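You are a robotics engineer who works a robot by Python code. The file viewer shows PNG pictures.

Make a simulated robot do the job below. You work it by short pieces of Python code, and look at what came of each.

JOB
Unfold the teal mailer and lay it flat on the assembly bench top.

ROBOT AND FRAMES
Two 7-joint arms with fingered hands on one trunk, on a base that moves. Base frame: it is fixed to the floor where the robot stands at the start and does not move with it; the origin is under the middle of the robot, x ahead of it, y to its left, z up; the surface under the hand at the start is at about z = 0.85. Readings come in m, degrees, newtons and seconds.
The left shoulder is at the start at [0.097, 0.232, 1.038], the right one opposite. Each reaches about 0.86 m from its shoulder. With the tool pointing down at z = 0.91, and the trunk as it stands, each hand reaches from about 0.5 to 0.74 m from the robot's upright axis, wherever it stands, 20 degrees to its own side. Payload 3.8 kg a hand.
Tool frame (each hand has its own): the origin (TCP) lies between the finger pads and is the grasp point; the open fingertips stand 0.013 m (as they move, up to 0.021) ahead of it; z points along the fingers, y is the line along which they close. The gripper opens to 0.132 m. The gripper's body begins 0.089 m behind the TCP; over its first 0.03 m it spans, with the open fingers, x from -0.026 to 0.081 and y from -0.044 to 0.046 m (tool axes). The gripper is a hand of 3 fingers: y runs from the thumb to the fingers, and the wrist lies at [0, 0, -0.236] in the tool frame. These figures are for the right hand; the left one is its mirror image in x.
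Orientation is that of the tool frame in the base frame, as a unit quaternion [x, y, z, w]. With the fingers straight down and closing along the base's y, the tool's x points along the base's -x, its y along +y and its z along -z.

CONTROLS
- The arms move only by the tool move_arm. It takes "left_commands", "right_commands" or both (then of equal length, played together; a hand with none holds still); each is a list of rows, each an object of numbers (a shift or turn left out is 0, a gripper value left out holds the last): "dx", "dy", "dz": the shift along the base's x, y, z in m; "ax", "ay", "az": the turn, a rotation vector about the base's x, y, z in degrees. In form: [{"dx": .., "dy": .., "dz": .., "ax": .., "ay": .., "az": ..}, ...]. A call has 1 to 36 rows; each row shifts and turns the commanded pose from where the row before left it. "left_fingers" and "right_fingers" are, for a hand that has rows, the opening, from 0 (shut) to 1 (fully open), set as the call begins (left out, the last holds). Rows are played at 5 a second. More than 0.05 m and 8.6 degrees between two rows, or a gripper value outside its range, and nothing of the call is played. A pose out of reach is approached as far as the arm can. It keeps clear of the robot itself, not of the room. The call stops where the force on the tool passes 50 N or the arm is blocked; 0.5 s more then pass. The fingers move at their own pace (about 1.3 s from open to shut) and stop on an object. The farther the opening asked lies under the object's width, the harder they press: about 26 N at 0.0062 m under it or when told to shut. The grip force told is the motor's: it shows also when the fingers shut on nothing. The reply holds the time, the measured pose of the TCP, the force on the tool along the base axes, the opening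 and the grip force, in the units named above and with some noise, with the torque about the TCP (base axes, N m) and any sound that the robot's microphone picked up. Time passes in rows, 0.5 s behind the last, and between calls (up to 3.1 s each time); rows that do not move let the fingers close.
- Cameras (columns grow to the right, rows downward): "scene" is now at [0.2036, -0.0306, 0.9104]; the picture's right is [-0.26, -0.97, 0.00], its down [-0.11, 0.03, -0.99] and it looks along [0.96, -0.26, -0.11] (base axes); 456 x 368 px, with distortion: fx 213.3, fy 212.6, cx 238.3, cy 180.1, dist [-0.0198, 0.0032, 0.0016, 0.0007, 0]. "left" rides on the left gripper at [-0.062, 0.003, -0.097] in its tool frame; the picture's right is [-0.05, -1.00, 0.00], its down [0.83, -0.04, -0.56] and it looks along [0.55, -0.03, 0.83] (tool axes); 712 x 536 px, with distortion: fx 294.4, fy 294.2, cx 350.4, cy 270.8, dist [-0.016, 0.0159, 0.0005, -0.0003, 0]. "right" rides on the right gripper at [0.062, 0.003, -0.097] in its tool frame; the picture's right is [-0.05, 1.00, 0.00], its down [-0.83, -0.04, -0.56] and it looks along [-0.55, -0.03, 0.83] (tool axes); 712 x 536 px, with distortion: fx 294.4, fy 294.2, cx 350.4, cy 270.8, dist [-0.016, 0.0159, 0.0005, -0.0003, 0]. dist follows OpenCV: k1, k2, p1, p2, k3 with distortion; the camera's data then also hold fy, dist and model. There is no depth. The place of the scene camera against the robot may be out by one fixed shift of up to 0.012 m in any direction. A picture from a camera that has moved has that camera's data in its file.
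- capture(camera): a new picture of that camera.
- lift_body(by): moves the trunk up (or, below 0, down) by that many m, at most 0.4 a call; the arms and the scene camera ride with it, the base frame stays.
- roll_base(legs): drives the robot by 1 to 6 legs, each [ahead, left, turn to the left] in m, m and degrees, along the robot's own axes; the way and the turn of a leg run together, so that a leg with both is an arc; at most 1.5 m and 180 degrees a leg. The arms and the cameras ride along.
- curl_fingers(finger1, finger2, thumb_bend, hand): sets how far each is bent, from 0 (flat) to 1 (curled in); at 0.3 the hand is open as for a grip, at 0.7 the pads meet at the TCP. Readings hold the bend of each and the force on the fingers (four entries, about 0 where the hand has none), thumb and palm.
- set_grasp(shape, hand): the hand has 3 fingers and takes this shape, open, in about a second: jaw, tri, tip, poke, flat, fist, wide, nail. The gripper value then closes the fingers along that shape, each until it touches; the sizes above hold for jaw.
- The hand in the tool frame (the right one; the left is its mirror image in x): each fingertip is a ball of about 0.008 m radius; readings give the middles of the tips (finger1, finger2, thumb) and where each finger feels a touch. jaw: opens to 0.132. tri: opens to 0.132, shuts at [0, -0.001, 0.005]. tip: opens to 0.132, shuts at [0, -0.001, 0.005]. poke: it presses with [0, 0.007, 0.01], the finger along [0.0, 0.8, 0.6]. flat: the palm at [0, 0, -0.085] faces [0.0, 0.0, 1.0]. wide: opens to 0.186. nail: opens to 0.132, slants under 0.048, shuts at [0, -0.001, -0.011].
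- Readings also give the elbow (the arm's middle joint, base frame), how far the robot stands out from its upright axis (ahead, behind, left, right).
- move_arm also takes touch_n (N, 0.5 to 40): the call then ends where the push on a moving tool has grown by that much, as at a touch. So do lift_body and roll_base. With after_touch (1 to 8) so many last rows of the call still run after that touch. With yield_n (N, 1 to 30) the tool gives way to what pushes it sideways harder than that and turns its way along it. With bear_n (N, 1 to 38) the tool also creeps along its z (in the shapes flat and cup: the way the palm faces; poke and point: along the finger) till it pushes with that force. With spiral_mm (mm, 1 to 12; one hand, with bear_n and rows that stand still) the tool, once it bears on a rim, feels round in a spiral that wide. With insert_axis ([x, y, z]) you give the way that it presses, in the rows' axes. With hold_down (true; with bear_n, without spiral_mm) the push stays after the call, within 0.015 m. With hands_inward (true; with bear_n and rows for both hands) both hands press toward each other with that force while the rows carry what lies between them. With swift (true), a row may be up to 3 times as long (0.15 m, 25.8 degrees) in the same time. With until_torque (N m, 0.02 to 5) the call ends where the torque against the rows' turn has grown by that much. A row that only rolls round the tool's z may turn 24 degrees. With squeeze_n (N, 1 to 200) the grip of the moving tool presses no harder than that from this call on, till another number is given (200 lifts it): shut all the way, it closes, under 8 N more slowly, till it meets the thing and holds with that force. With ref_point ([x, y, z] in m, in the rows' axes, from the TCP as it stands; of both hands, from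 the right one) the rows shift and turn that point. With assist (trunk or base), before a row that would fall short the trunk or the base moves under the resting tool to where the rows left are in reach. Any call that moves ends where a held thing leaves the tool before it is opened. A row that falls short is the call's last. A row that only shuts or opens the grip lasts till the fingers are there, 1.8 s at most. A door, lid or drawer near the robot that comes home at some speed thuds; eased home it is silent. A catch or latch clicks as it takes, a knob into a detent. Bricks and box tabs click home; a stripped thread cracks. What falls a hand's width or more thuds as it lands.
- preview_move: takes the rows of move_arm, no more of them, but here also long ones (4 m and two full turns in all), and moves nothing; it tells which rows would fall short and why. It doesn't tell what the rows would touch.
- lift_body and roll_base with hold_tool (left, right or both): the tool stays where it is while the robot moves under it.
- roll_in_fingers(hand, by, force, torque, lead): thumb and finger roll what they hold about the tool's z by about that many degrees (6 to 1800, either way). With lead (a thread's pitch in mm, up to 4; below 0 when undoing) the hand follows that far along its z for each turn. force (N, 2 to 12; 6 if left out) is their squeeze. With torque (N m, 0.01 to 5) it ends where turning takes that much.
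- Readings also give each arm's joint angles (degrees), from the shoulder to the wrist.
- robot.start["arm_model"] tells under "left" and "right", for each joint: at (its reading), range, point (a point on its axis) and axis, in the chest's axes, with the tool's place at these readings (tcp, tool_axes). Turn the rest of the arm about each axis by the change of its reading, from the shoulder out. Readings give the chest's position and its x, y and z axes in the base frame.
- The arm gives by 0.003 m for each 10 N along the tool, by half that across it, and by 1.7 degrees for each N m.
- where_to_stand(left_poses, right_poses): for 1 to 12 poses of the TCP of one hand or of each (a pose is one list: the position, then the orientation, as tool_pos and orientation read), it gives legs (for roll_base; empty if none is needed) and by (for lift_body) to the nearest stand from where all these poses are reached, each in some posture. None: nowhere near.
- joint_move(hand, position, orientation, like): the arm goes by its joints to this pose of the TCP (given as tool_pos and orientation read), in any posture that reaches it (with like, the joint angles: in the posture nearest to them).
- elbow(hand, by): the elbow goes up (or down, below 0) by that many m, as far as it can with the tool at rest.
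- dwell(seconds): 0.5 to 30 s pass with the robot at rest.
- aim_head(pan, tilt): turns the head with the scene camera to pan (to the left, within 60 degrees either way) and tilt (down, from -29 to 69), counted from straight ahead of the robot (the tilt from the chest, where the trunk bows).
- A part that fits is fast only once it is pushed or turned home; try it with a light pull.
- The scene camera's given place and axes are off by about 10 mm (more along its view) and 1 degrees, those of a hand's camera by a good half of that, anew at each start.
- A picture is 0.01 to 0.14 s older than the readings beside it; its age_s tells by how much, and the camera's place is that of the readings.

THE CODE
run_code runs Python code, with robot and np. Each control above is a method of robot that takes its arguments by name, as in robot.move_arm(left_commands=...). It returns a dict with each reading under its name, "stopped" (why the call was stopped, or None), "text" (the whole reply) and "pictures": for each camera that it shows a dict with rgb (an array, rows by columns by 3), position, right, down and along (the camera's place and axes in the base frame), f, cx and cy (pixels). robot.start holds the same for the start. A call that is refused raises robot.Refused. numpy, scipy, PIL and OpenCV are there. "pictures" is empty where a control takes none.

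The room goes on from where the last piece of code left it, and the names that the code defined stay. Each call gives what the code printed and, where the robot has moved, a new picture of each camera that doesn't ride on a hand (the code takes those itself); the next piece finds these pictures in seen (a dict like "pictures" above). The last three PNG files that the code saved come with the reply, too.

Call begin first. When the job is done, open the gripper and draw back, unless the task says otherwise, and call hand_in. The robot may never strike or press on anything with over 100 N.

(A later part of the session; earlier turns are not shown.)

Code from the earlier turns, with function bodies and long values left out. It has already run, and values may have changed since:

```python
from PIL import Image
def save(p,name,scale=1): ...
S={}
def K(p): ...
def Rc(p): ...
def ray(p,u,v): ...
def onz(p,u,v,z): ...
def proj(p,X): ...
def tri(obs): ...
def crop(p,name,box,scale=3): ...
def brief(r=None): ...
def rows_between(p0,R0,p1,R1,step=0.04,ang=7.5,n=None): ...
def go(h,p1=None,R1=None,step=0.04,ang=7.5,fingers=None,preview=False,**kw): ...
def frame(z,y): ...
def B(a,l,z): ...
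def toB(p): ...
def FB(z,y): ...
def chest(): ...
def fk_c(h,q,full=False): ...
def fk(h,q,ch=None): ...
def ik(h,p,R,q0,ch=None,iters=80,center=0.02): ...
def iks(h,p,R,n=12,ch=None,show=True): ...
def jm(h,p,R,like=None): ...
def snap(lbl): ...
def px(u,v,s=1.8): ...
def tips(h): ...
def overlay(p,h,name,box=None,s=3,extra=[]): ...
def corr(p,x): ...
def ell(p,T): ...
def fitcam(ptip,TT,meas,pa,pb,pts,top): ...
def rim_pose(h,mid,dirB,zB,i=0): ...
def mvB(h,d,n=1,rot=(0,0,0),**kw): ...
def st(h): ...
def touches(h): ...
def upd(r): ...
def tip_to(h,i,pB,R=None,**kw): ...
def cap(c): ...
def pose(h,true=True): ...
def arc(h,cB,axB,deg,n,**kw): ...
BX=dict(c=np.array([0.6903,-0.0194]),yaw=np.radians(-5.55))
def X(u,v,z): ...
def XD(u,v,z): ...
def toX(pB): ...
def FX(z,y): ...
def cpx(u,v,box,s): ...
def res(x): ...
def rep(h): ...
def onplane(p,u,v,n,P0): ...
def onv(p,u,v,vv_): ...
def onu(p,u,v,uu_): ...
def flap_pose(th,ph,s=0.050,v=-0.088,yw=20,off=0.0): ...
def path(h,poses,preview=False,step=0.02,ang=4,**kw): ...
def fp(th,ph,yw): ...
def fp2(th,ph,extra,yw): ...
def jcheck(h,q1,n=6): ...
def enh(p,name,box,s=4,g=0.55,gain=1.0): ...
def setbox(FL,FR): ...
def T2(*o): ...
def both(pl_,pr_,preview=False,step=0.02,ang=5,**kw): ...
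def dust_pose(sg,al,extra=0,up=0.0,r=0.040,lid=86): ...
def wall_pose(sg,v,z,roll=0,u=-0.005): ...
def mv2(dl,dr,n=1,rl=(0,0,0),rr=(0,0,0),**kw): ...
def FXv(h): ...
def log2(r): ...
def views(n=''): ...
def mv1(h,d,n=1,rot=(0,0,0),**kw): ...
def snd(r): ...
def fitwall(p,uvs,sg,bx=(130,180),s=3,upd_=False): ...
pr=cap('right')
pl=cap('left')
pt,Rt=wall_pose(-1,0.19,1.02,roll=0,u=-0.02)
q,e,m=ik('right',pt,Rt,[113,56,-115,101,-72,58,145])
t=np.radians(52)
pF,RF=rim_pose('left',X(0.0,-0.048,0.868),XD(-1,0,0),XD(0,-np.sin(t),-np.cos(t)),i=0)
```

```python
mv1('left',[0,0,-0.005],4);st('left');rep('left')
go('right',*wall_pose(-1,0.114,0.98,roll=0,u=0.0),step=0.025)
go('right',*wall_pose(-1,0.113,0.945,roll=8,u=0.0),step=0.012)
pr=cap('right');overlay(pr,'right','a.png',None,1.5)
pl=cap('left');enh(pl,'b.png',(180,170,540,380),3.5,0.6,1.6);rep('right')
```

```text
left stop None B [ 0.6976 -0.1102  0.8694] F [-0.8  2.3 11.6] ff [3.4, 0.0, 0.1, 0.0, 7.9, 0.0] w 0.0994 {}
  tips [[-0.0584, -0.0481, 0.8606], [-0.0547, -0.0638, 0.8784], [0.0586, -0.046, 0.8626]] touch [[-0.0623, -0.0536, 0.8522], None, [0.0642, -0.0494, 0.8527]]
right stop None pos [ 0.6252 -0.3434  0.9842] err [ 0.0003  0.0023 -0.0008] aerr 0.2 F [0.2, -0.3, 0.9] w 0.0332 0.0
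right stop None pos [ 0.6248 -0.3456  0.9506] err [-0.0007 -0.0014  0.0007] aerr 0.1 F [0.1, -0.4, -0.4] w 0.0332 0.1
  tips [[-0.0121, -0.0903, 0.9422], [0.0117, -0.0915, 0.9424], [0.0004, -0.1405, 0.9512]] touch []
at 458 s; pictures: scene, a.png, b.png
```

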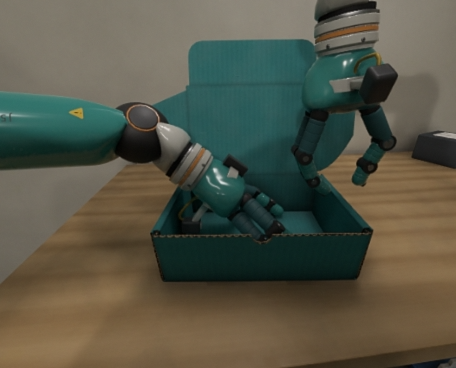

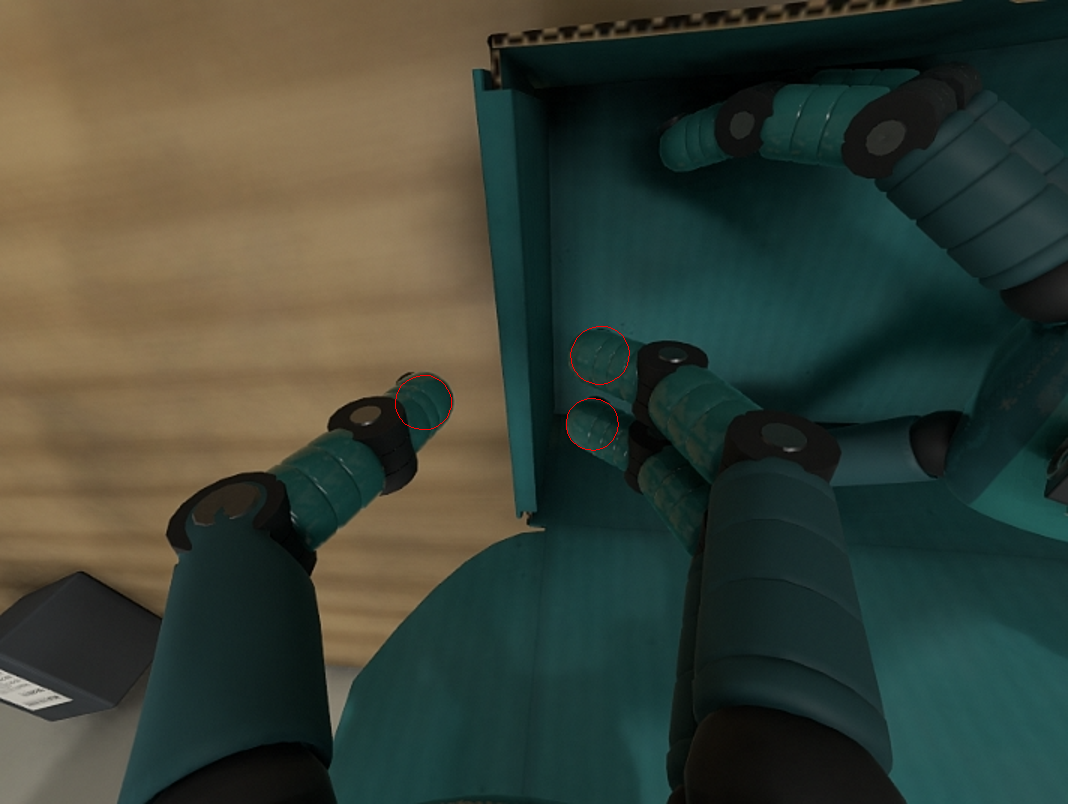

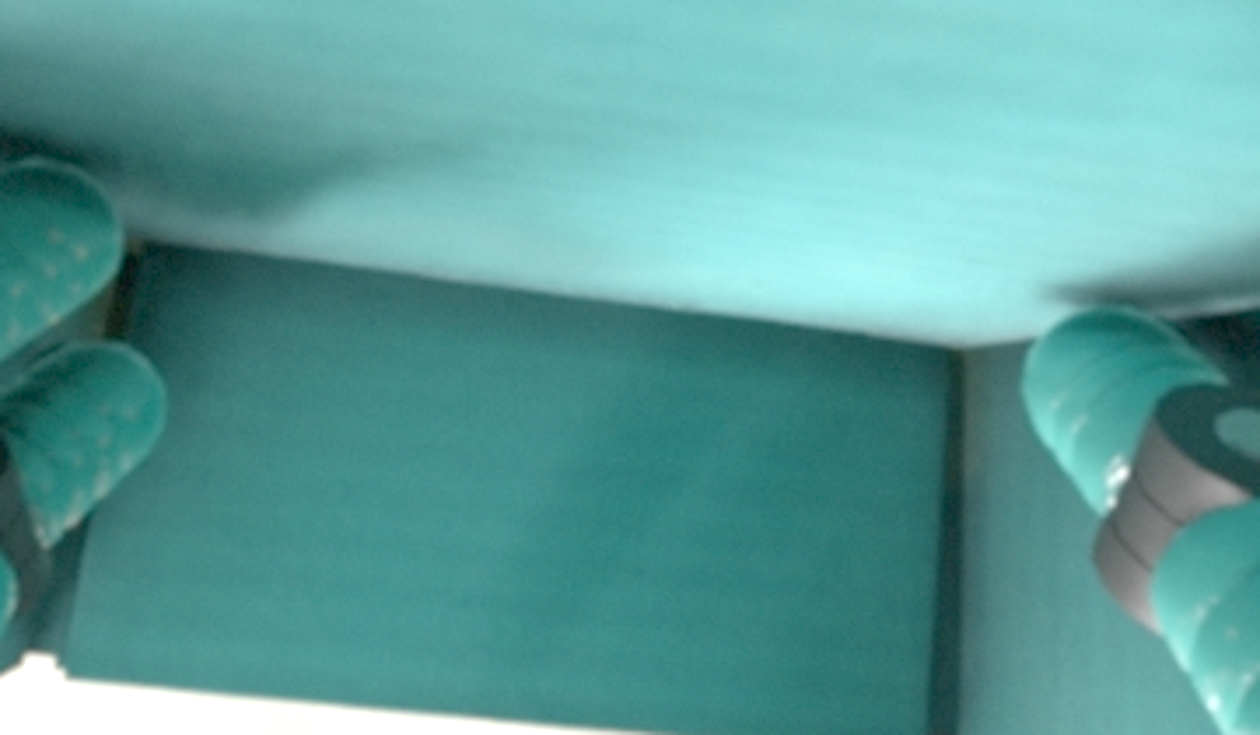

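```python
print(toX(toB(onz(pr,*px(473,69,1.5),0.925))),toX(toB(onz(pr,*px(517,518,1.5),0.925))))
go('right',*wall_pose(-1,0.1125,0.908,roll=14,u=0.0),step=0.008,ang=3);go('right',*wall_pose(-1,0.1125,0.908,roll=14,u=0.0))
upd(robot.move_arm(right_commands=[{}]*6,right_fingers=0,squeeze_n=200));st('right');rep('right')
def avg(h,n=1):
    return cap(h)
F0=cap('left');frames=[F0]
def spin(h,sg,deg,n=4):
    T=tips(h);c=toB((T[0]+T[1]+2*T[2])/4);F=FXv(h)
    r=arc(h,c,XD(1,0,0),deg,n);return r
for k in range(5):
    r=spin('right',-1,8);upd(robot.dwell(seconds=.5));F=FXv('right');print('  M',np.round(toX(toB(S['right_moment'])+X(0,0,0)),2),F,FXv('left'),snd(r));rep('right');frames.append(cap('left'))
    if abs(F[1])>2: mv1('right',[0,np.clip(F[1]*0.0004,-.002,.002),0])
def tile(frs,box,s,name,g=0.6,gain=1.6,cols=2):
    ims=[(np.clip(np.array(Image.fromarray(p['rgb']).crop(box).resize((int((box[2]-box[0])*s),int((box[3]-box[1])*s)),Image.BICUBIC))/255*gain,0,1)**g*255).astype(np.uint8) for p in frs]
    while len(ims)%cols: ims.append(ims[0]*0)
    Image.fromarray(np.vstack([np.hstack(ims[i:i+cols]) for i in range(0,len(ims),cols)])).save(name)
tile([frames[0],frames[-1]],(185,220,475,400),4,'m.png',cols=1)
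```

```text
[-0.078  -0.1232  0.925 ] [ 0.0777 -0.1216  0.925 ]
right stop None pos [ 0.6263 -0.3433  0.9124] err [ 0.0005 -0.0001 -0.0004] aerr 0.4 F [-0.3, 0.1, -0.6] w 0.0332 0.1
right stop None pos [ 0.6253 -0.3427  0.9142] err [-0.0005  0.0005  0.0014] aerr 0.2 F [-0.4, -0.3, 0.1] w 0.0332 0.0
right stop None B [ 0.6943 -0.1727  0.9124] F [-0.3  0.1  0.4] ff [10.6, 11.3, 0.0, 0.0, 21.9, 0.0] w 0.0084 {}
  tips [[-0.0126, -0.1065, 0.9068], [0.0114, -0.1052, 0.9058], [-0.0007, -0.1259, 0.9123]] touch [[-0.0118, -0.1114, 0.9078], [0.0113, -0.1107, 0.9062], [-0.0012, -0.1211, 0.9124]]
right stop None B [ 0.6948 -0.1734  0.9131] F [-0.5 -1.  -0.4] ff [10.9, 11.5, 0.1, 0.0, 23.2, 0.1] w 0.0083 {}
  M [0.02 0.05 0.02] [-1.2 -1.2 -0.1] [-0.9  0.9  9.6] []
  tips [[-0.0126, -0.105, 0.908], [0.0113, -0.1049, 0.9069], [-0.0007, -0.1255, 0.911]] touch [[-0.0121, -0.1108, 0.908], [0.0112, -0.11, 0.907], [-0.001, -0.1212, 0.9122]]
right stop None B [ 0.6951 -0.1746  0.9126] F [-0.4 -2.9 -1.5] ff [10.1, 11.2, 0.0, 0.1, 23.6, 0.0] w 0.0088 {}
  M [ 0.   -0.03  0.04] [-0.4 -1.6 -0.9] [-1.4  1.4 10.4] []
  tips [[-0.0112, -0.1061, 0.9091], [0.0126, -0.1058, 0.9091], [0.0005, -0.1271, 0.9115]] touch [[-0.0102, -0.1108, 0.9104], [0.0127, -0.1107, 0.9084], [0.0011, -0.1215, 0.9117]]
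right stop None B [ 0.6954 -0.175   0.9129] F [-0.5 -3.6 -0.8] ff [10.6, 11.7, 0.1, 0.1, 26.3, 0.1] w 0.0089 {}
  M [-0.15 -0.01  0.03] [-0.1 -4.2 -0.2] [-1.2  1.7  9.8] []
  tips [[-0.0105, -0.1064, 0.9106], [0.0133, -0.106, 0.9108], [0.0017, -0.1259, 0.9105]] touch [[-0.0093, -0.111, 0.9114], [0.0134, -0.1107, 0.9112], [0.0011, -0.1206, 0.9103]]
right stop None B [ 0.6954 -0.1764  0.913 ] F [ 0.9 -2.1 -0.2] ff [12.0, 13.9, 0.0, 0.1, 28.2, 0.1] w 0.0071 {}
  M [-0.23 -0.01  0.04] [ 1.4 -1.5 -0. ] [-0.6  1.2  9.9] []
  tips [[-0.0108, -0.1058, 0.9119], [0.0138, -0.1059, 0.9112], [0.0021, -0.1262, 0.9086]] touch [[-0.009, -0.1101, 0.9112], [0.0138, -0.1103, 0.9109], [0.0019, -0.1203, 0.9081]]
right stop None B [ 0.6958 -0.1774  0.9133] F [-0.7 -2.2 -0.5] ff [15.1, 16.7, 0.0, 0.0, 33.5, 0.0] w 0.0071 {}
  M [-0.31  0.03  0.01] [-0.9 -1.   0. ] [-0.3  1.4  9.3] []
  tips [[-0.0108, -0.1083, 0.9118], [0.0125, -0.1083, 0.9117], [0.0007, -0.1276, 0.9066]] touch [[-0.0104, -0.1128, 0.9109], [0.0132, -0.1117, 0.9125], [0.0006, -0.1229, 0.9072]]
at 472 s; pictures: scene, m.png
```

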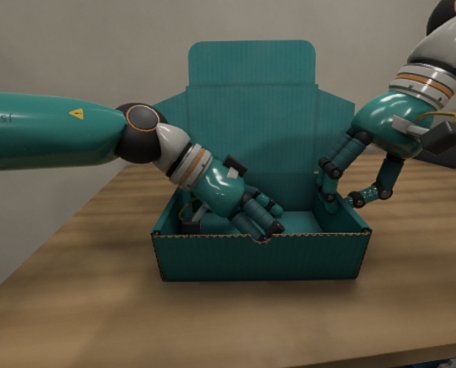

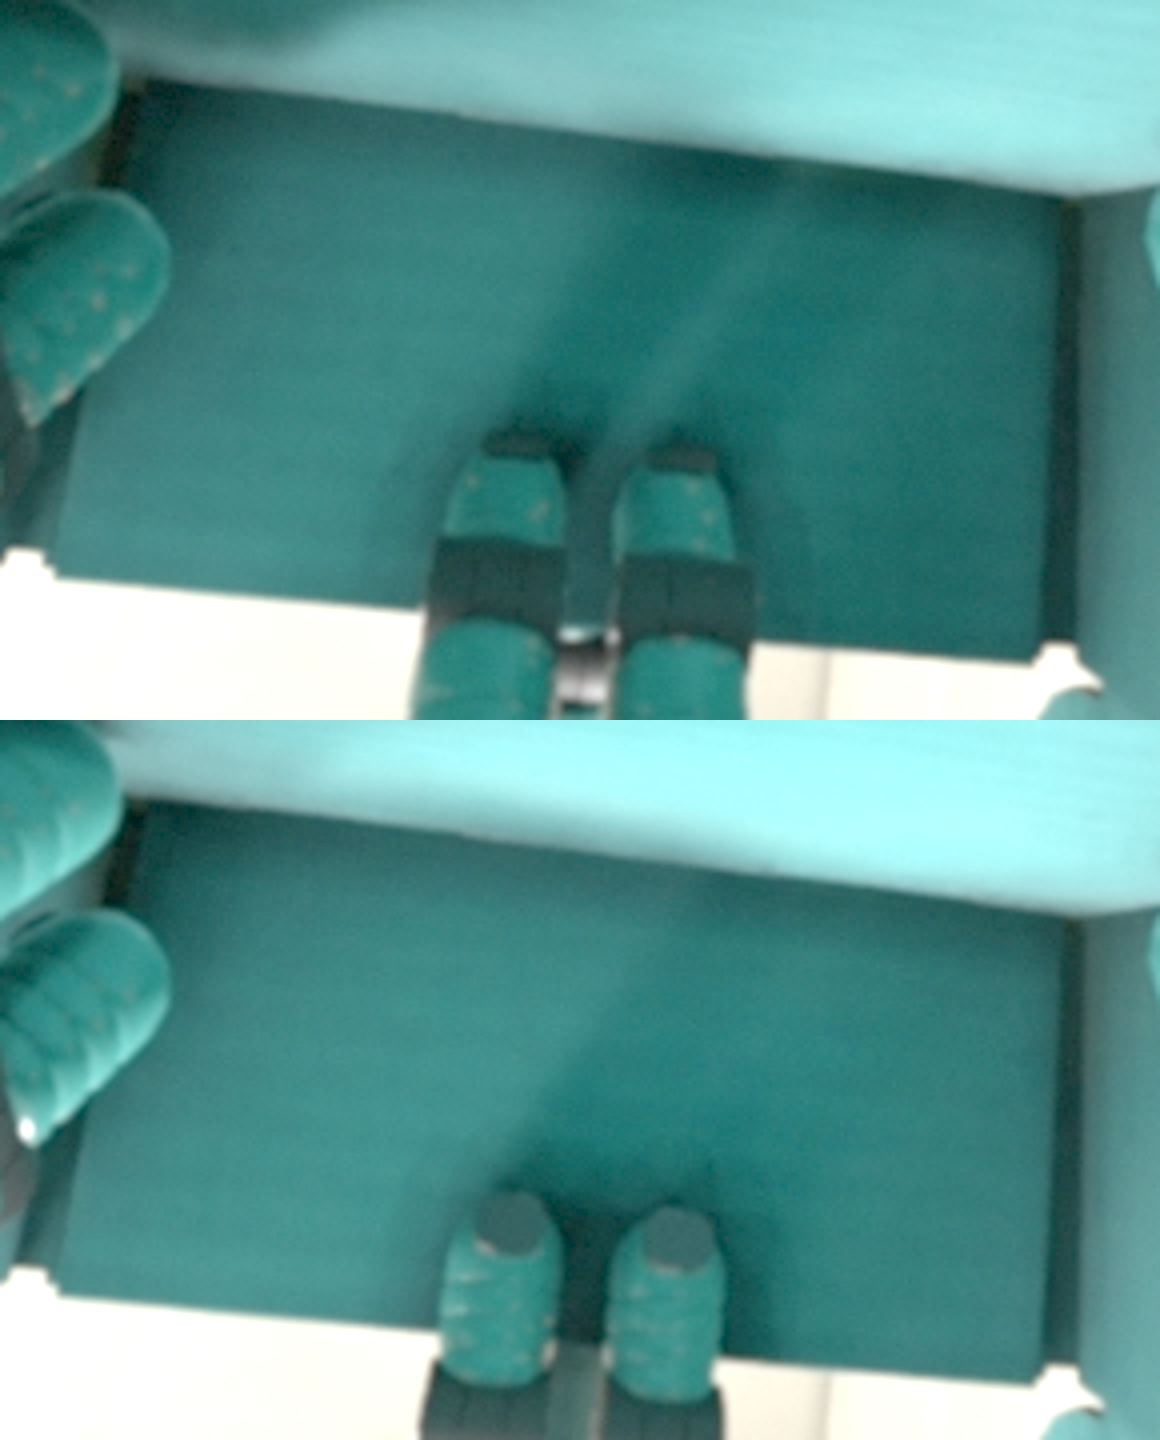

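```python
upd(robot.move_arm(right_commands=[{}]*5,right_fingers=0.3));
go('right',*wall_pose(-1,0.118,0.96,roll=-20,u=0.0),step=0.012);go('right',*wall_pose(-1,0.19,1.02,roll=-20,u=-0.02),step=0.03)
BX['c']=X(0,-0.0035,0)[:2]
upd(robot.move_arm(right_commands=[{}]*4,right_fingers=0.6));upd(robot.dwell(seconds=.5))
t=np.radians(74)
pH,RH=rim_pose('right',X(-0.003,-0.1165,0.934),XD(1,0,0),XD(0,np.sin(t),-np.cos(t)),i=1)
pt=pH+B(-0.02,-0.1,0.07);q,e,m=ik('right',pt,RH,[80,84,-100,89,5,64,143]);jcheck('right',q,4);jm('right',pt,RH,like=q)
go('right',pH+B(0,-0.005,0.02),RH,step=0.02);go('right',pH+B(0,0,0.006),RH);rep('right')
pr=cap('right');overlay(pr,'right','a.png',(150,180,560,400),3,extra=[[B(*X(u_,-0.117,0.925)) for u_ in(-0.075,0.075)]])
```

```text
right stop None pos [ 0.6224 -0.3505  0.965 ] err [-0.0006  0.0006  0.0003] aerr 0.5 F [-0.4, 0.7, -0.6] w 0.0397 0.0
right stop None pos [ 0.583  -0.4139  1.0249] err [ 0.0032 -0.0018  0.0002] aerr 0.2 F [0.3, -0.5, 0.3] w 0.0397 0.1
  0.0 tcp [-0.016 -0.189  1.024] wrist [-0.016 -0.269  1.246]
  0.3 tcp [-0.051 -0.184  1.004] wrist [-0.    -0.324  1.188]
  0.7 tcp [-0.049 -0.189  1.006] wrist [-0.001 -0.385  1.129]
  1.0 tcp [-0.014 -0.221  1.011] wrist [-0.02  -0.448  1.076]
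right jm stop None posB [ 0.6672 -0.2857  1.0118] err [-0.0012 -0.0012  0.001 ] aerr 0.2 J [73.6, 90.1, -93.0, 89.0, 6.0, 66.6, 145.6]
right stop None pos [ 0.6178 -0.3577  0.9602] err [ 0.0003 -0.     -0.0006] aerr 0.1 F [-0.5, -0.1, 1.2] w 0.0778 0.0
right stop None pos [ 0.6192 -0.3535  0.9478] err [ 0.0004 -0.0007  0.001 ] aerr 0.4 F [0.2, -0.1, -0.7] w 0.0778 0.0
  tips [[0.0426, -0.1103, 0.9636], [0.0458, -0.117, 0.9411], [-0.0506, -0.1169, 0.941]] touch []
at 483 s; pictures: scene, a.png
```

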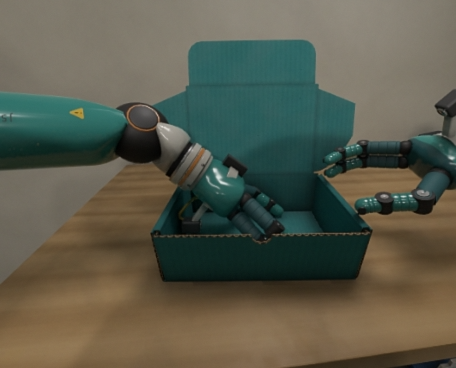

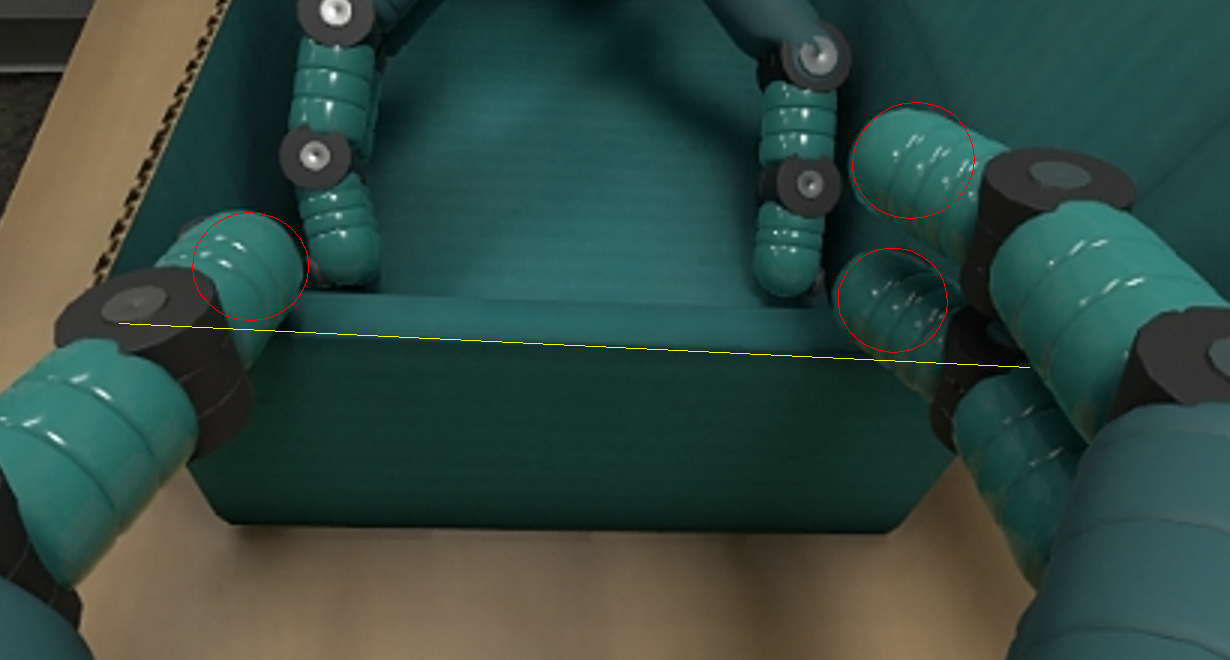

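```python
m=X(0,-0.1165,0);BX['yaw']+=np.radians(0.8);BX['c']=(m+XD(0,0.117,0))[:2]
t=np.radians(74)
pH,RH=rim_pose('right',X(-0.003,-0.1155,0.934),XD(1,0,-0.012),XD(0,np.sin(t),-np.cos(t)),i=1)
go('right',pH+B(0,0,0.004),RH)
mv1('right',[0,0,-0.007],5);st('right');mv1('right',[0,0,-0.006],5);st('right');rep('right')
mv1('left',[0,0,0.012],3)
upd(robot.move_arm(left_commands=[{}]*4,left_fingers=0.8));upd(robot.dwell(seconds=.5))
t=np.radians(50)
pN,RN=rim_pose('left',X(0.0005,-0.090,0.8835),XD(-1,0,0),XD(0,-np.sin(t),-np.cos(t)),i=1)
go('left',pN,RN,step=0.008,ang=2);go('left',pN,RN);rep('left');st('right')
pl=cap('left');enh(pl,'b.png',(130,180,580,400),3,0.6,1.8)
```

```text
right stop None pos [ 0.6191 -0.3515  0.9434] err [-0.0003 -0.0001 -0.0014] aerr 0.2 F [0.2, -0.3, 0.5] w 0.0778 0.1
right stop None B [ 0.6872 -0.1828  0.9391] F [ 0.4 -1.   6.4] ff [0.0, 2.2, 0.0, 0.0, 3.8, 0.1] w 0.0793 {}
right stop None B [ 0.6881 -0.1804  0.9393] F [ 0.9 -4.4 21.8] ff [0.0, 8.4, 0.0, 0.1, 13.1, 0.0] w 0.0799 {}
  tips [[0.0411, -0.1069, 0.9547], [0.0453, -0.1133, 0.9315], [-0.0515, -0.1134, 0.9341]] touch [None, [0.0453, -0.1136, 0.9264], [-0.0568, -0.1103, 0.9259]]
left stop None pos [ 0.634  -0.316   0.8811] err [-0.0001  0.0023 -0.001 ] aerr 0.2 F [-0.8, -1.0, 0.0] w 0.1052 0.0
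left stop None pos [ 0.635  -0.319   0.8831] err [ 0.001  -0.0007  0.0009] aerr 0.3 F [-0.2, -0.1, -0.1] w 0.1052 0.1
  tips [[-0.0585, -0.0745, 0.8663], [-0.0593, -0.0905, 0.8843], [0.0628, -0.09, 0.8845]] touch []
right stop None B [ 0.6885 -0.1805  0.9386] F [ 0.8 -2.8 20.2] ff [0.0, 7.4, 0.1, 0.0, 12.4, 0.1] w 0.0787 {}
at 493 s; pictures: scene, b.png
```

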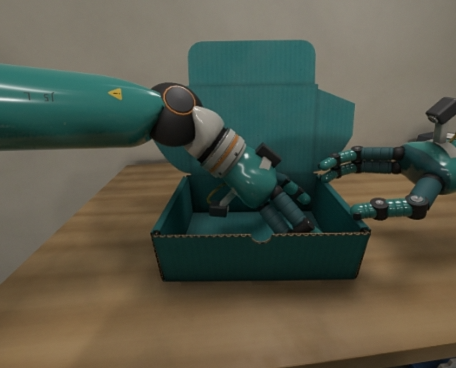

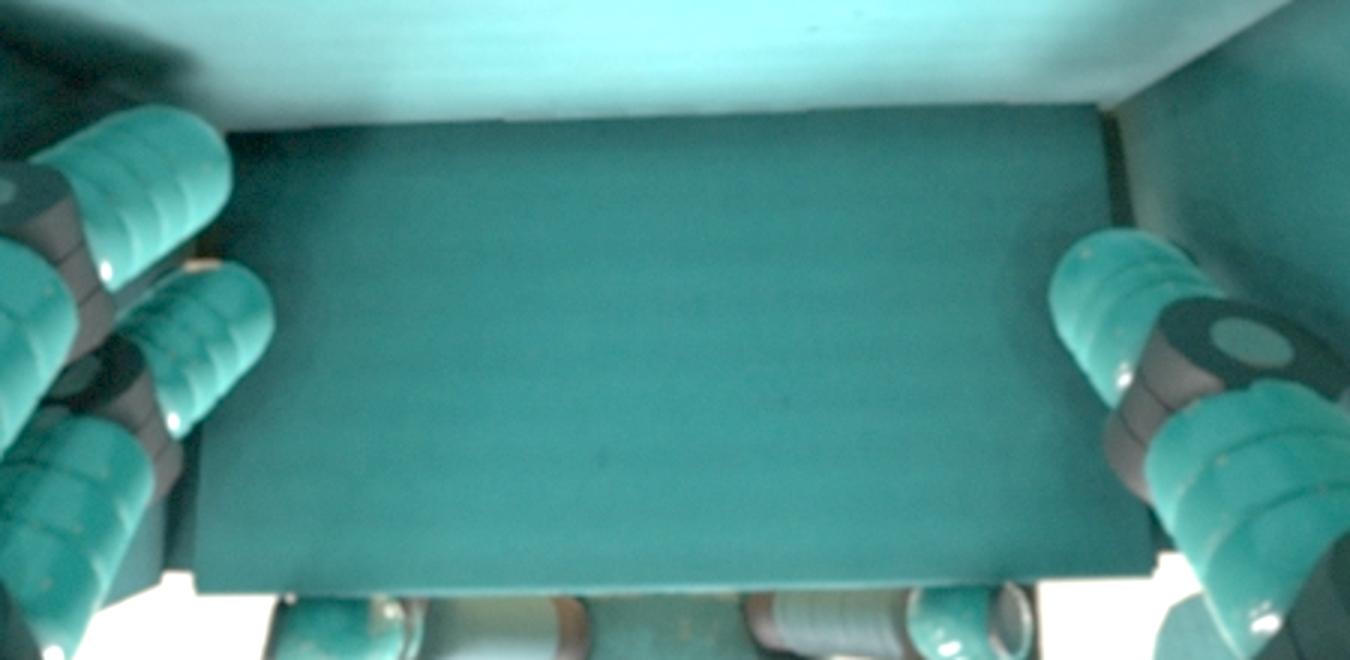

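```python
mv1('right',[0,0,0.010],4);mv1('right',[0,-0.003,0],1);arc('right',X(0,-0.116,0.93),XD(0,1,0),0.6,1);rep('right')
mv1('right',[0,-0.0005,-0.011],6);st('right');mv1('right',[0,-0.001,-0.005],4);st('right');rep('right')
fitwall(pl,[(214,133),(1098,103),(195,594),(1153,575)],-1)
T=tips('left');m=toX(toB((T[1]+T[2])/2));mv1('left',[0.0005-m[0],-0.002,0.882-m[2]],2)
for k in range(7):
    r=mv1('left',[0,-0.002,0],2);print(FXv('left'),FXv('right'),S['left_finger forces']);rep('left')
    if FXv('left')[1]>3.5:break
```

```text
right stop None B [ 0.6879 -0.1836  0.9405] F [-0.1 -0.   1.7] ff [0.0, 1.9, 0.0, 0.0, 0.2, 0.0] w 0.0788 {}
  tips [[0.0399, -0.111, 0.9564], [0.0426, -0.1185, 0.9332], [-0.0542, -0.1181, 0.9354]] touch [None, [0.0435, -0.1138, 0.927], None]
right stop None B [ 0.6881 -0.1835  0.9389] F [-2.7 -2.9 26.6] ff [0.0, 13.5, 0.0, 0.0, 12.9, 0.0] w 0.0796 {}
right stop None B [ 0.6882 -0.1836  0.9387] F [-3.  -3.3 33.9] ff [0.0, 16.5, 0.0, 0.1, 17.1, 0.0] w 0.0794 {}
  tips [[0.0411, -0.1102, 0.9544], [0.0436, -0.1169, 0.932], [-0.0521, -0.1159, 0.9336]] touch [None, [0.0467, -0.1101, 0.9252], [-0.0567, -0.1091, 0.9263]]
u0,v0,slope,w,z0 [ 0.0019 -0.1056 -0.0183  0.1397  0.8535] [-0.8 -0.3  1.5 -2.2  2.   2.3 -2.6  0.1  0.8]
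[-0.2 -0.2 -0.3] [-2.  -3.3 31.8] [0.1, 0.0, 0.0, 0.0, 0.0, 0.1]
  tips [[-0.059, -0.0785, 0.8637], [-0.0598, -0.0945, 0.8816], [0.0623, -0.0938, 0.8817]] touch []
[-0.3 -0.3 -0.6] [-1.8 -3.9 31.1] [0.1, 0.0, 0.1, 0.0, 0.0, 0.0]
  tips [[-0.0581, -0.0809, 0.8638], [-0.0589, -0.0969, 0.8817], [0.0632, -0.0963, 0.882]] touch []
[-0.1  1.  -0.1] [-2.1 -2.8 31.2] [0.1, 0.1, 0.0, 0.0, 1.5, 0.0]
  tips [[-0.0579, -0.0817, 0.8656], [-0.0606, -0.0975, 0.8837], [0.0634, -0.097, 0.8837]] touch [None, None, [0.0688, -0.1066, 0.8829]]
[-0.2  4.   0.7] [-2.  -3.2 31.3] [0.0, 1.2, 0.0, 0.1, 2.3, 0.0]
  tips [[-0.0578, -0.082, 0.8651], [-0.0605, -0.0978, 0.8833], [0.0635, -0.0971, 0.8836]] touch [None, [-0.0656, -0.106, 0.8805], [0.0696, -0.1069, 0.8823]]
at 505 s; pictures: scene
```

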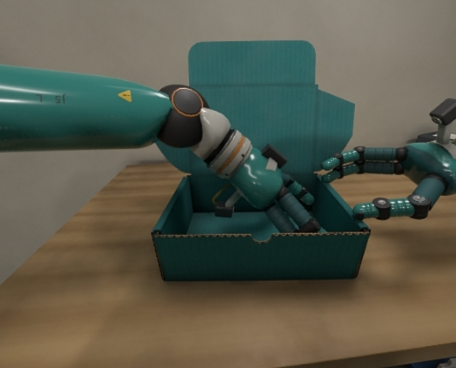

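```python
mv1('left',[0,0.003,0],1)
mv1('right',[0,0,0.019],5);st('right')
t=np.radians(95)
pH,RH=rim_pose('right',X(-0.003,-0.1115,0.934),XD(1,0,-0.02),XD(0,np.sin(t),-np.cos(t)),i=1)
go('right',pH+B(0,0,0.008),RH,preview=True)
go('right',pH+B(0,0,0.008),RH,ang=3);go('right',pH+B(0,0,0.004),RH);rep('right');print(S['right_joint angles'],toB(S['right_elbow']))
mv1('right',[0,0,-0.008],5);st('right');mv1('right',[0,0,-0.006],5);st('right');rep('right')
```

```text
right stop None B [ 0.687  -0.1843  0.9453] F [ 0.8  0.4 -0.9] ff [0.0, 0.1, 0.0, 0.0, 0.0, 0.0] w 0.0795 {}
every row is in reach
right fingertips at the last pose, as now bent (base frame): [[0.662, -0.361, 0.963], [0.668, -0.36, 0.939], [0.577, -0.33, 0.941]]
right stop None pos [ 0.6201 -0.3531  0.9462] err [ 0.0011 -0.002  -0.0012] aerr 0.3 F [0.0, 0.2, 0.3] w 0.079 0.0
right stop None pos [ 0.6177 -0.35    0.9435] err [-0.0014  0.0011  0.0001] aerr 0.5 F [-0.1, -0.4, 0.6] w 0.079 0.0
  tips [[0.0402, -0.1139, 0.9615], [0.0431, -0.1108, 0.9368], [-0.0523, -0.1117, 0.9384]] touch []
[58.4, 66.2, -85.3, 77.4, 19.9, 70.8, 130.0] [ 0.4474 -0.4874  1.1081]
right stop None B [ 0.6877 -0.1796  0.9382] F [-1.3 -0.9 10.3] ff [0.0, 4.6, 0.0, 0.0, 6.2, 0.0] w 0.0785 {}
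right stop None B [ 0.6876 -0.1794  0.9367] F [ 0.3 -1.4 20.1] ff [0.0, 7.8, 0.1, 0.0, 12.2, 0.1] w 0.0795 {}
  tips [[0.0408, -0.1135, 0.9561], [0.0439, -0.1108, 0.9326], [-0.0522, -0.1114, 0.9322]] touch [None, [0.0463, -0.1148, 0.9265], [-0.0525, -0.1149, 0.9271]]
at 514 s; pictures: scene
```

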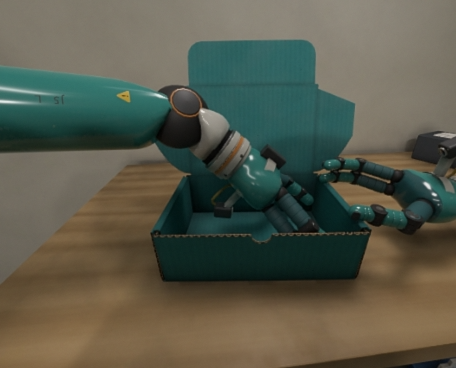

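```python
arc('right',X(-0.02,-0.115,0.927),XD(0,1,0),0.6,1);mv1('right',[0,0,-0.006],5);st('right');rep('right')
mv1('left',[-0.0012,-0.002,-0.001],2);print(FXv('left'));rep('left')
upd(robot.move_arm(left_commands=[{}]*5,left_fingers=0.885));st('left');rep('left')
for k in range(4):
    r=mv1('left',[0,-0.0015,0],2);print(FXv('left'),FXv('right'),S['left_finger forces']);rep('left')
    if FXv('left')[1]>12:break
pl=cap('left');enh(pl,'b.png',(130,180,580,400),3,0.6,1.8)
```

```text
right stop None B [ 0.6881 -0.1793  0.9366] F [ 0.7 -1.3 21.5] ff [0.1, 10.0, 0.1, 0.1, 11.5, 0.1] w 0.0794 {}
right stop None B [ 0.6889 -0.1786  0.9377] F [-1.5 -2.5 30.4] ff [0.1, 13.3, 0.0, 0.1, 16.6, 0.0] w 0.0796 {}
  tips [[0.0423, -0.1118, 0.9558], [0.0448, -0.1091, 0.9318], [-0.0515, -0.1115, 0.9328]] touch [None, [0.0477, -0.1138, 0.9273], [-0.0519, -0.1138, 0.9268]]
[-0.3  4.2  0.9]
  tips [[-0.0579, -0.083, 0.8623], [-0.0606, -0.0988, 0.8804], [0.0633, -0.0973, 0.8811]] touch [None, [-0.0656, -0.1066, 0.8794], [0.0688, -0.108, 0.8803]]
left stop None B [ 0.6942 -0.1547  0.8795] F [-1.   1.9  0.1] ff [2.8, 4.0, 0.0, 0.1, 7.7, 0.0] w 0.1151 {}
  tips [[-0.0639, -0.0814, 0.8624], [-0.0648, -0.0971, 0.8802], [0.0667, -0.0962, 0.8816]] touch [[-0.0731, -0.0655, 0.8763], [-0.0747, -0.0804, 0.8938], [0.0774, -0.0803, 0.8943]]
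[-0.8  5.3 -0.5] [-1.7 -2.5 28.1] [3.5, 7.9, 0.1, 0.0, 12.3, 0.0]
  tips [[-0.0624, -0.0818, 0.8638], [-0.065, -0.0973, 0.8802], [0.0665, -0.0963, 0.8816]] touch [[-0.0733, -0.065, 0.8763], [-0.0742, -0.0805, 0.8939], [0.0771, -0.0808, 0.8945]]
[-0.2  6.3  2.2] [-2.  -4.  29.7] [5.0, 9.6, 0.0, 0.0, 14.8, 0.1]
  tips [[-0.0621, -0.083, 0.8624], [-0.0651, -0.0989, 0.8799], [0.0673, -0.0987, 0.8807]] touch [[-0.0733, -0.0663, 0.8752], [-0.0752, -0.0814, 0.8929], [0.0778, -0.0816, 0.8937]]
[-1.4  9.7  2.9] [-1.1 -4.1 29.8] [3.9, 9.9, 0.1, 0.0, 16.1, 0.0]
  tips [[-0.0648, -0.0842, 0.8619], [-0.0656, -0.0991, 0.8796], [0.0676, -0.0988, 0.8808]] touch [[-0.0731, -0.0671, 0.8761], [-0.0747, -0.0818, 0.8938], [0.078, -0.0823, 0.8933]]
[-2.2 11.   0.3] [-1.3 -5.1 29.7] [3.4, 10.8, 0.1, 0.1, 17.2, 0.0]
  tips [[-0.0628, -0.0835, 0.8629], [-0.0643, -0.0994, 0.8808], [0.0674, -0.0991, 0.8809]] touch [[-0.0735, -0.068, 0.8758], [-0.0738, -0.082, 0.8939], [0.0778, -0.0825, 0.894]]
at 524 s; pictures: scene, b.png
```

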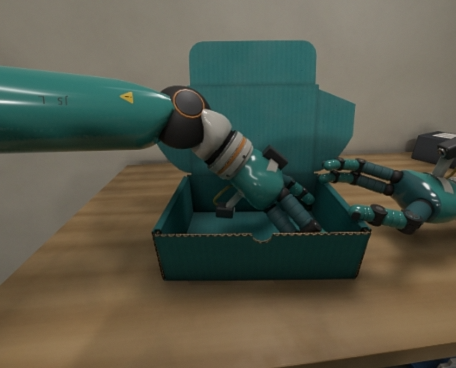

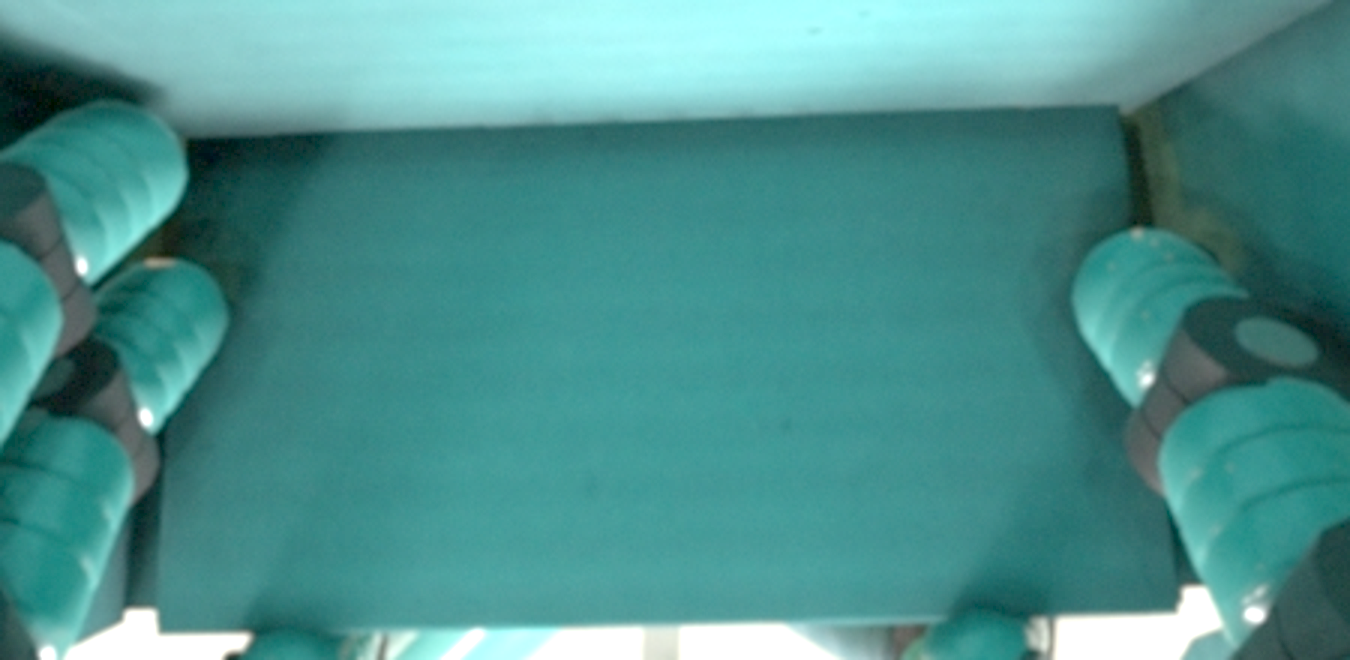

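```python
r=upd(robot.move_arm(left_commands=[{}]*4,left_fingers=0.80,squeeze_n=12));st('left');rep('left');print(S['left_grip_force'],FXv('left'))
r=upd(robot.move_arm(left_commands=[{}]*6,left_fingers=0.55,squeeze_n=200));st('left');rep('left');print(S['left_grip_force'],FXv('left'),FXv('right'))
pl=cap('left');enh(pl,'b.png',(130,180,580,400),3,0.6,1.8)
```

```text
left stop None B [ 0.6964 -0.1588  0.8805] F [ 1.8  6.5 -0.5] ff [0.0, 6.6, 0.1, 0.1, 9.8, 0.0] w 0.1071 {}
  tips [[-0.0474, -0.0864, 0.8639], [-0.0629, -0.0996, 0.8823], [0.0661, -0.0992, 0.8829]] touch [None, [-0.066, -0.106, 0.8783], [0.0683, -0.1083, 0.8826]]
9.1 [-0.1  8.  -0.1]
left stop None B [ 0.6985 -0.1572  0.8802] F [5.9 4.7 0.4] ff [0.1, 14.3, 0.0, 0.0, 22.1, 0.1] w 0.0896 {}
  tips [[-0.0313, -0.0886, 0.8642], [-0.0626, -0.1003, 0.8811], [0.0638, -0.1009, 0.8818]] touch [None, [-0.0665, -0.107, 0.8776], [0.0684, -0.109, 0.8816]]
26.2 [ 4.   6.1 -0.1] [-2.1 -4.  30.4]
at 527 s; pictures: scene, b.png
```

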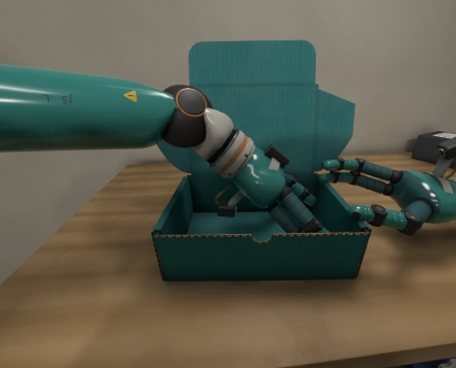

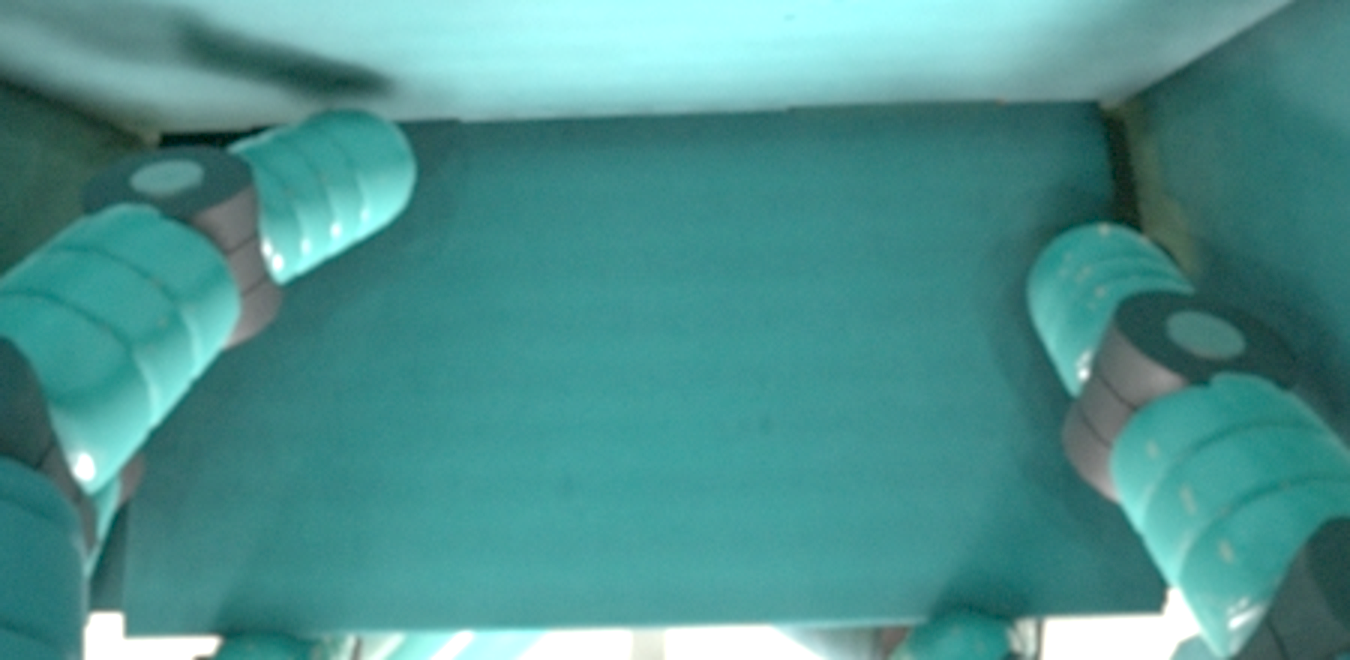

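```python
r=mv1('left',[0.002,0.001,0],2);print(FXv('left'),S['left_finger forces'])
r=mv1('left',[0.0015,0.001,0],2);print(FXv('left'),S['left_finger forces'])
for k in range(12):
    r=mv1('left',[0,0.002,0.0002],2);print(FXv('left'),FXv('right'),S['left_finger forces'],S['stopped'],snd(r));rep('left')
    if S['stopped'] or S['left_finger forces'][1]<2 or snd(r):break
pl=cap('left');enh(pl,'b.png',(130,180,580,400),3,0.6,1.8);pr=cap('right');save(pr,'a.png',1.5)
```

```text
[3.  5.8 0.9] [0.1, 15.4, 0.0, 0.1, 20.6, 0.1]
[1.3 5.3 1. ] [0.1, 16.0, 0.0, 0.0, 20.1, 0.1]
[ 3.5  0.7 -0.2] [-2.2 -3.7 30.2] [0.0, 15.5, 0.0, 0.1, 21.2, 0.0] None []
  tips [[-0.0303, -0.0881, 0.8641], [-0.0628, -0.101, 0.8819], [0.0642, -0.1001, 0.8815]] touch [None, [-0.068, -0.1062, 0.8782], [0.0685, -0.1092, 0.8806]]
[ 4.2 -0.4 -0.1] [-2.7 -2.3 29.7] [0.1, 15.3, 0.0, 0.0, 21.8, 0.0] None []
  tips [[-0.0308, -0.088, 0.8629], [-0.0633, -0.101, 0.8807], [0.0636, -0.1001, 0.8803]] touch [None, [-0.0689, -0.106, 0.8764], [0.0681, -0.1097, 0.8792]]
[ 2.5 -3.3 -0.1] [-2.5 -2.6 30. ] [0.0, 15.8, 0.1, 0.0, 21.5, 0.0] None []
  tips [[-0.031, -0.0874, 0.8628], [-0.0636, -0.1003, 0.8806], [0.0634, -0.0995, 0.8802]] touch [None, [-0.0694, -0.1049, 0.8763], [0.068, -0.1094, 0.8788]]
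[ 4.4 -7.9  0.2] [-1.7 -1.1 28.6] [0.1, 15.2, 0.1, 0.1, 22.4, 0.1] None []
  tips [[-0.0311, -0.0867, 0.8641], [-0.0636, -0.0994, 0.882], [0.0633, -0.0991, 0.8813]] touch [None, [-0.0682, -0.1048, 0.8779], [0.068, -0.1087, 0.8813]]
[ 4.6 -9.4 -0.1] [-1.  -0.1 28. ] [0.1, 14.4, 0.0, 0.1, 19.5, 0.0] None []
  tips [[-0.0303, -0.0862, 0.8636], [-0.0629, -0.0989, 0.8815], [0.0641, -0.0989, 0.8807]] touch [None, [-0.0682, -0.1053, 0.8784], [0.0708, -0.1077, 0.8794]]
[-0.2 -0.2  0.2] [-1.  -2.1 28.2] [0.1, 0.0, 0.0, 0.0, 0.0, 0.0] stopped in row 4 (left hand): the held thing left the tool; the commanded pose is now the measured one []
  tips [[-0.0255, -0.0763, 0.8672], [-0.0279, -0.0913, 0.8868], [0.0381, -0.0861, 0.8829]] touch []
at 535 s; pictures: scene, b.png, a.png
```

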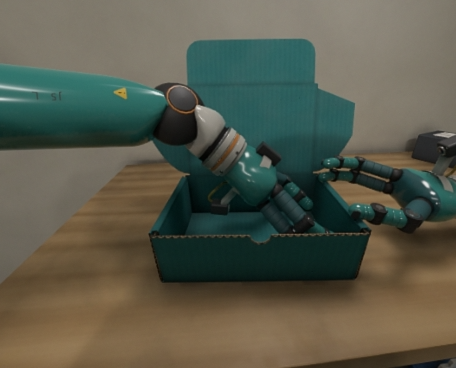

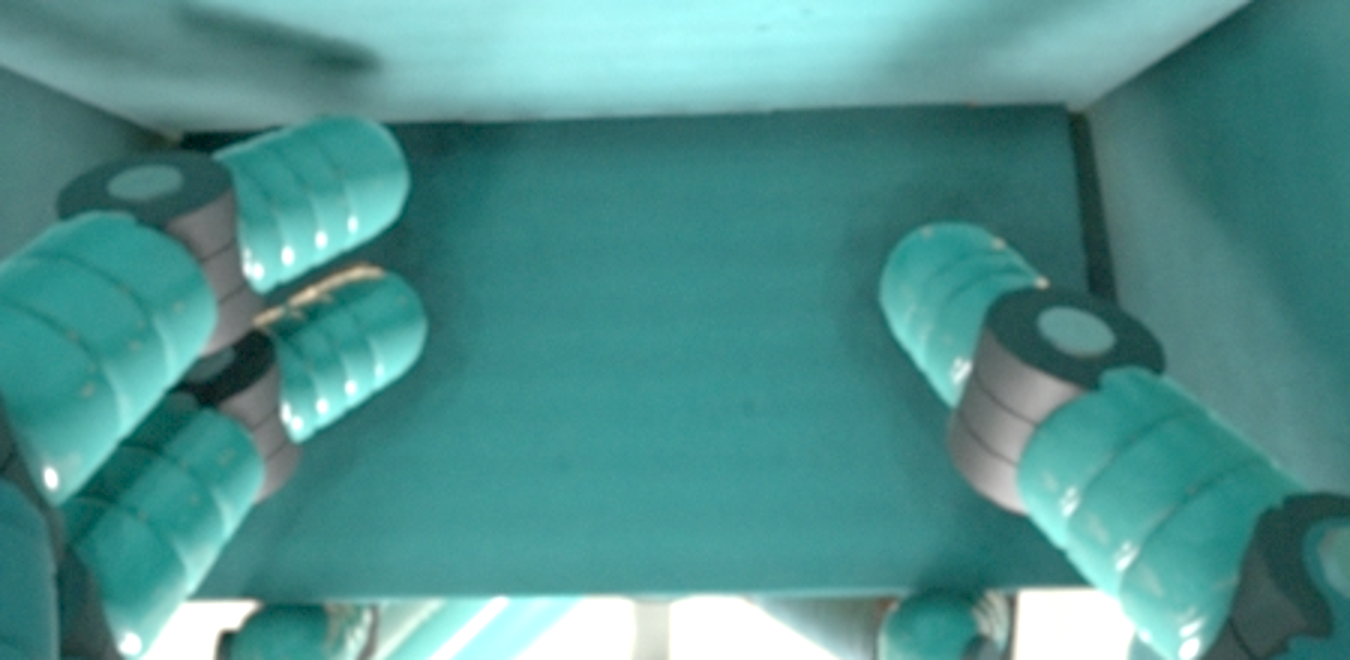

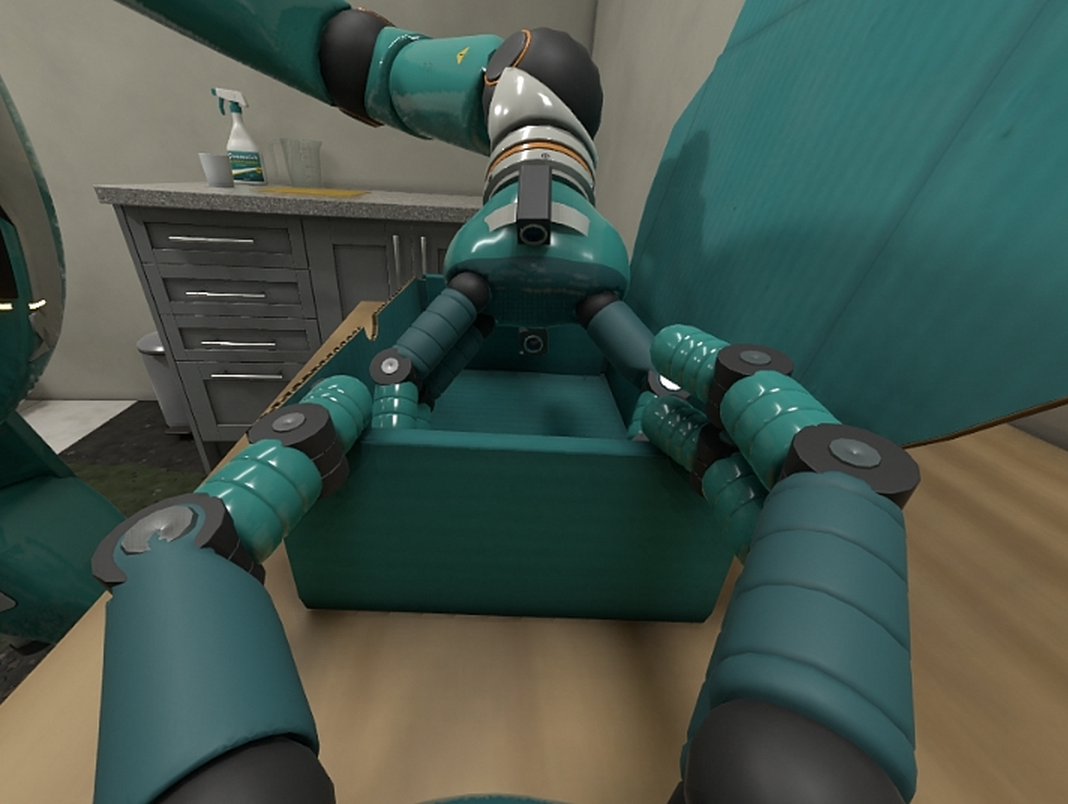

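```python
upd(robot.move_arm(left_commands=[{}]*3,left_fingers=0.5))
mv1('left',[0,0.01,0.015],2);mv1('left',[0,0.03,0.11],5)
mv1('right',[0,-0.002,0.025],3);mv1('right',[-0.02,-0.08,0.05],4)
go('left',B(*X(-0.02,0.08,1.02)),FX([0,-0.2,-1],[-1,0,0]));go('left',B(*X(-0.02,0.11,1.0)),FX([0,0,-1],[-0.7,-0.7,0]));go('left',*wall_pose(1,0.115,0.97,u=-0.005))
pt,Rt=wall_pose(-1,0.19,1.02,roll=0,u=-0.02);q,e,m=ik('right',pt,Rt,[113,56,-115,101,-72,58,145]);jcheck('right',q,4);jm('right',pt,Rt,like=q)
go('right',*wall_pose(-1,0.115,0.97,u=-0.005))
upd(robot.move_arm(left_commands=[{}]*4,right_commands=[{}]*4,left_fingers=0.3,right_fingers=0.3))
pl=cap('left');pr=cap('right');save(pl,'b.png',1.6);save(pr,'a.png',1.6);brief()
```

```text
left stop None pos [ 0.6663 -0.16    1.0225] err [-0.0018 -0.0014  0.0025] aerr 0.4 F [0.6, 0.0, 0.1] w 0.0662 0.0
left stop None pos [ 0.6783 -0.1298  0.9993] err [ 0.0006  0.0005 -0.0007] aerr 0.2 F [0.9, 0.1, -0.7] w 0.0662 0.1
left stop None pos [ 0.6921 -0.1303  0.974 ] err [-0.0014  0.0001 -0.001 ] aerr 0.2 F [-0.5, 1.0, -0.3] w 0.0662 0.1
  0.0 tcp [-0.022 -0.194  1.012] wrist [-0.021 -0.428  0.985]
  0.3 tcp [-0.09  -0.142  1.002] wrist [ 0.016 -0.34   1.076]
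  0.7 tcp [-0.092 -0.159  0.987] wrist [ 0.016 -0.259  1.172]
  1.0 tcp [-0.02  -0.19   1.025] wrist [-0.02  -0.19   1.261]
right jm stop None posB [ 0.6638 -0.2516  1.0256] err [-0.002   0.0022  0.0006] aerr 0.1 J [108.1, 76.3, -93.2, 108.5, -72.8, 80.2, 145.7]
right stop None pos [ 0.6216 -0.3514  0.9741] err [ 0.0028 -0.0035 -0.0009] aerr 0.3 F [0.5, 1.5, -0.7] w 0.08 0.0
stop None t 553.7
left [ 0.6927 -0.1303  0.9738] [ 0.986 -0.165  0.     0.   ] F [1.1, 0.5, 0.4] w 0.0403 g 0.1 J [108.2, 41.0, -92.7, 89.8, -74.2, 75.6, 153.4]
right [ 0.6228 -0.351   0.9742] [ 0.165  0.986  0.001 -0.001] F [0.2, 0.1, -0.3] w 0.0399 g 0.1 J [104.4, 62.4, -93.7, 102.6, -76.6, 75.1, 152.9]
at 554 s; pictures: scene, b.png, a.png
```

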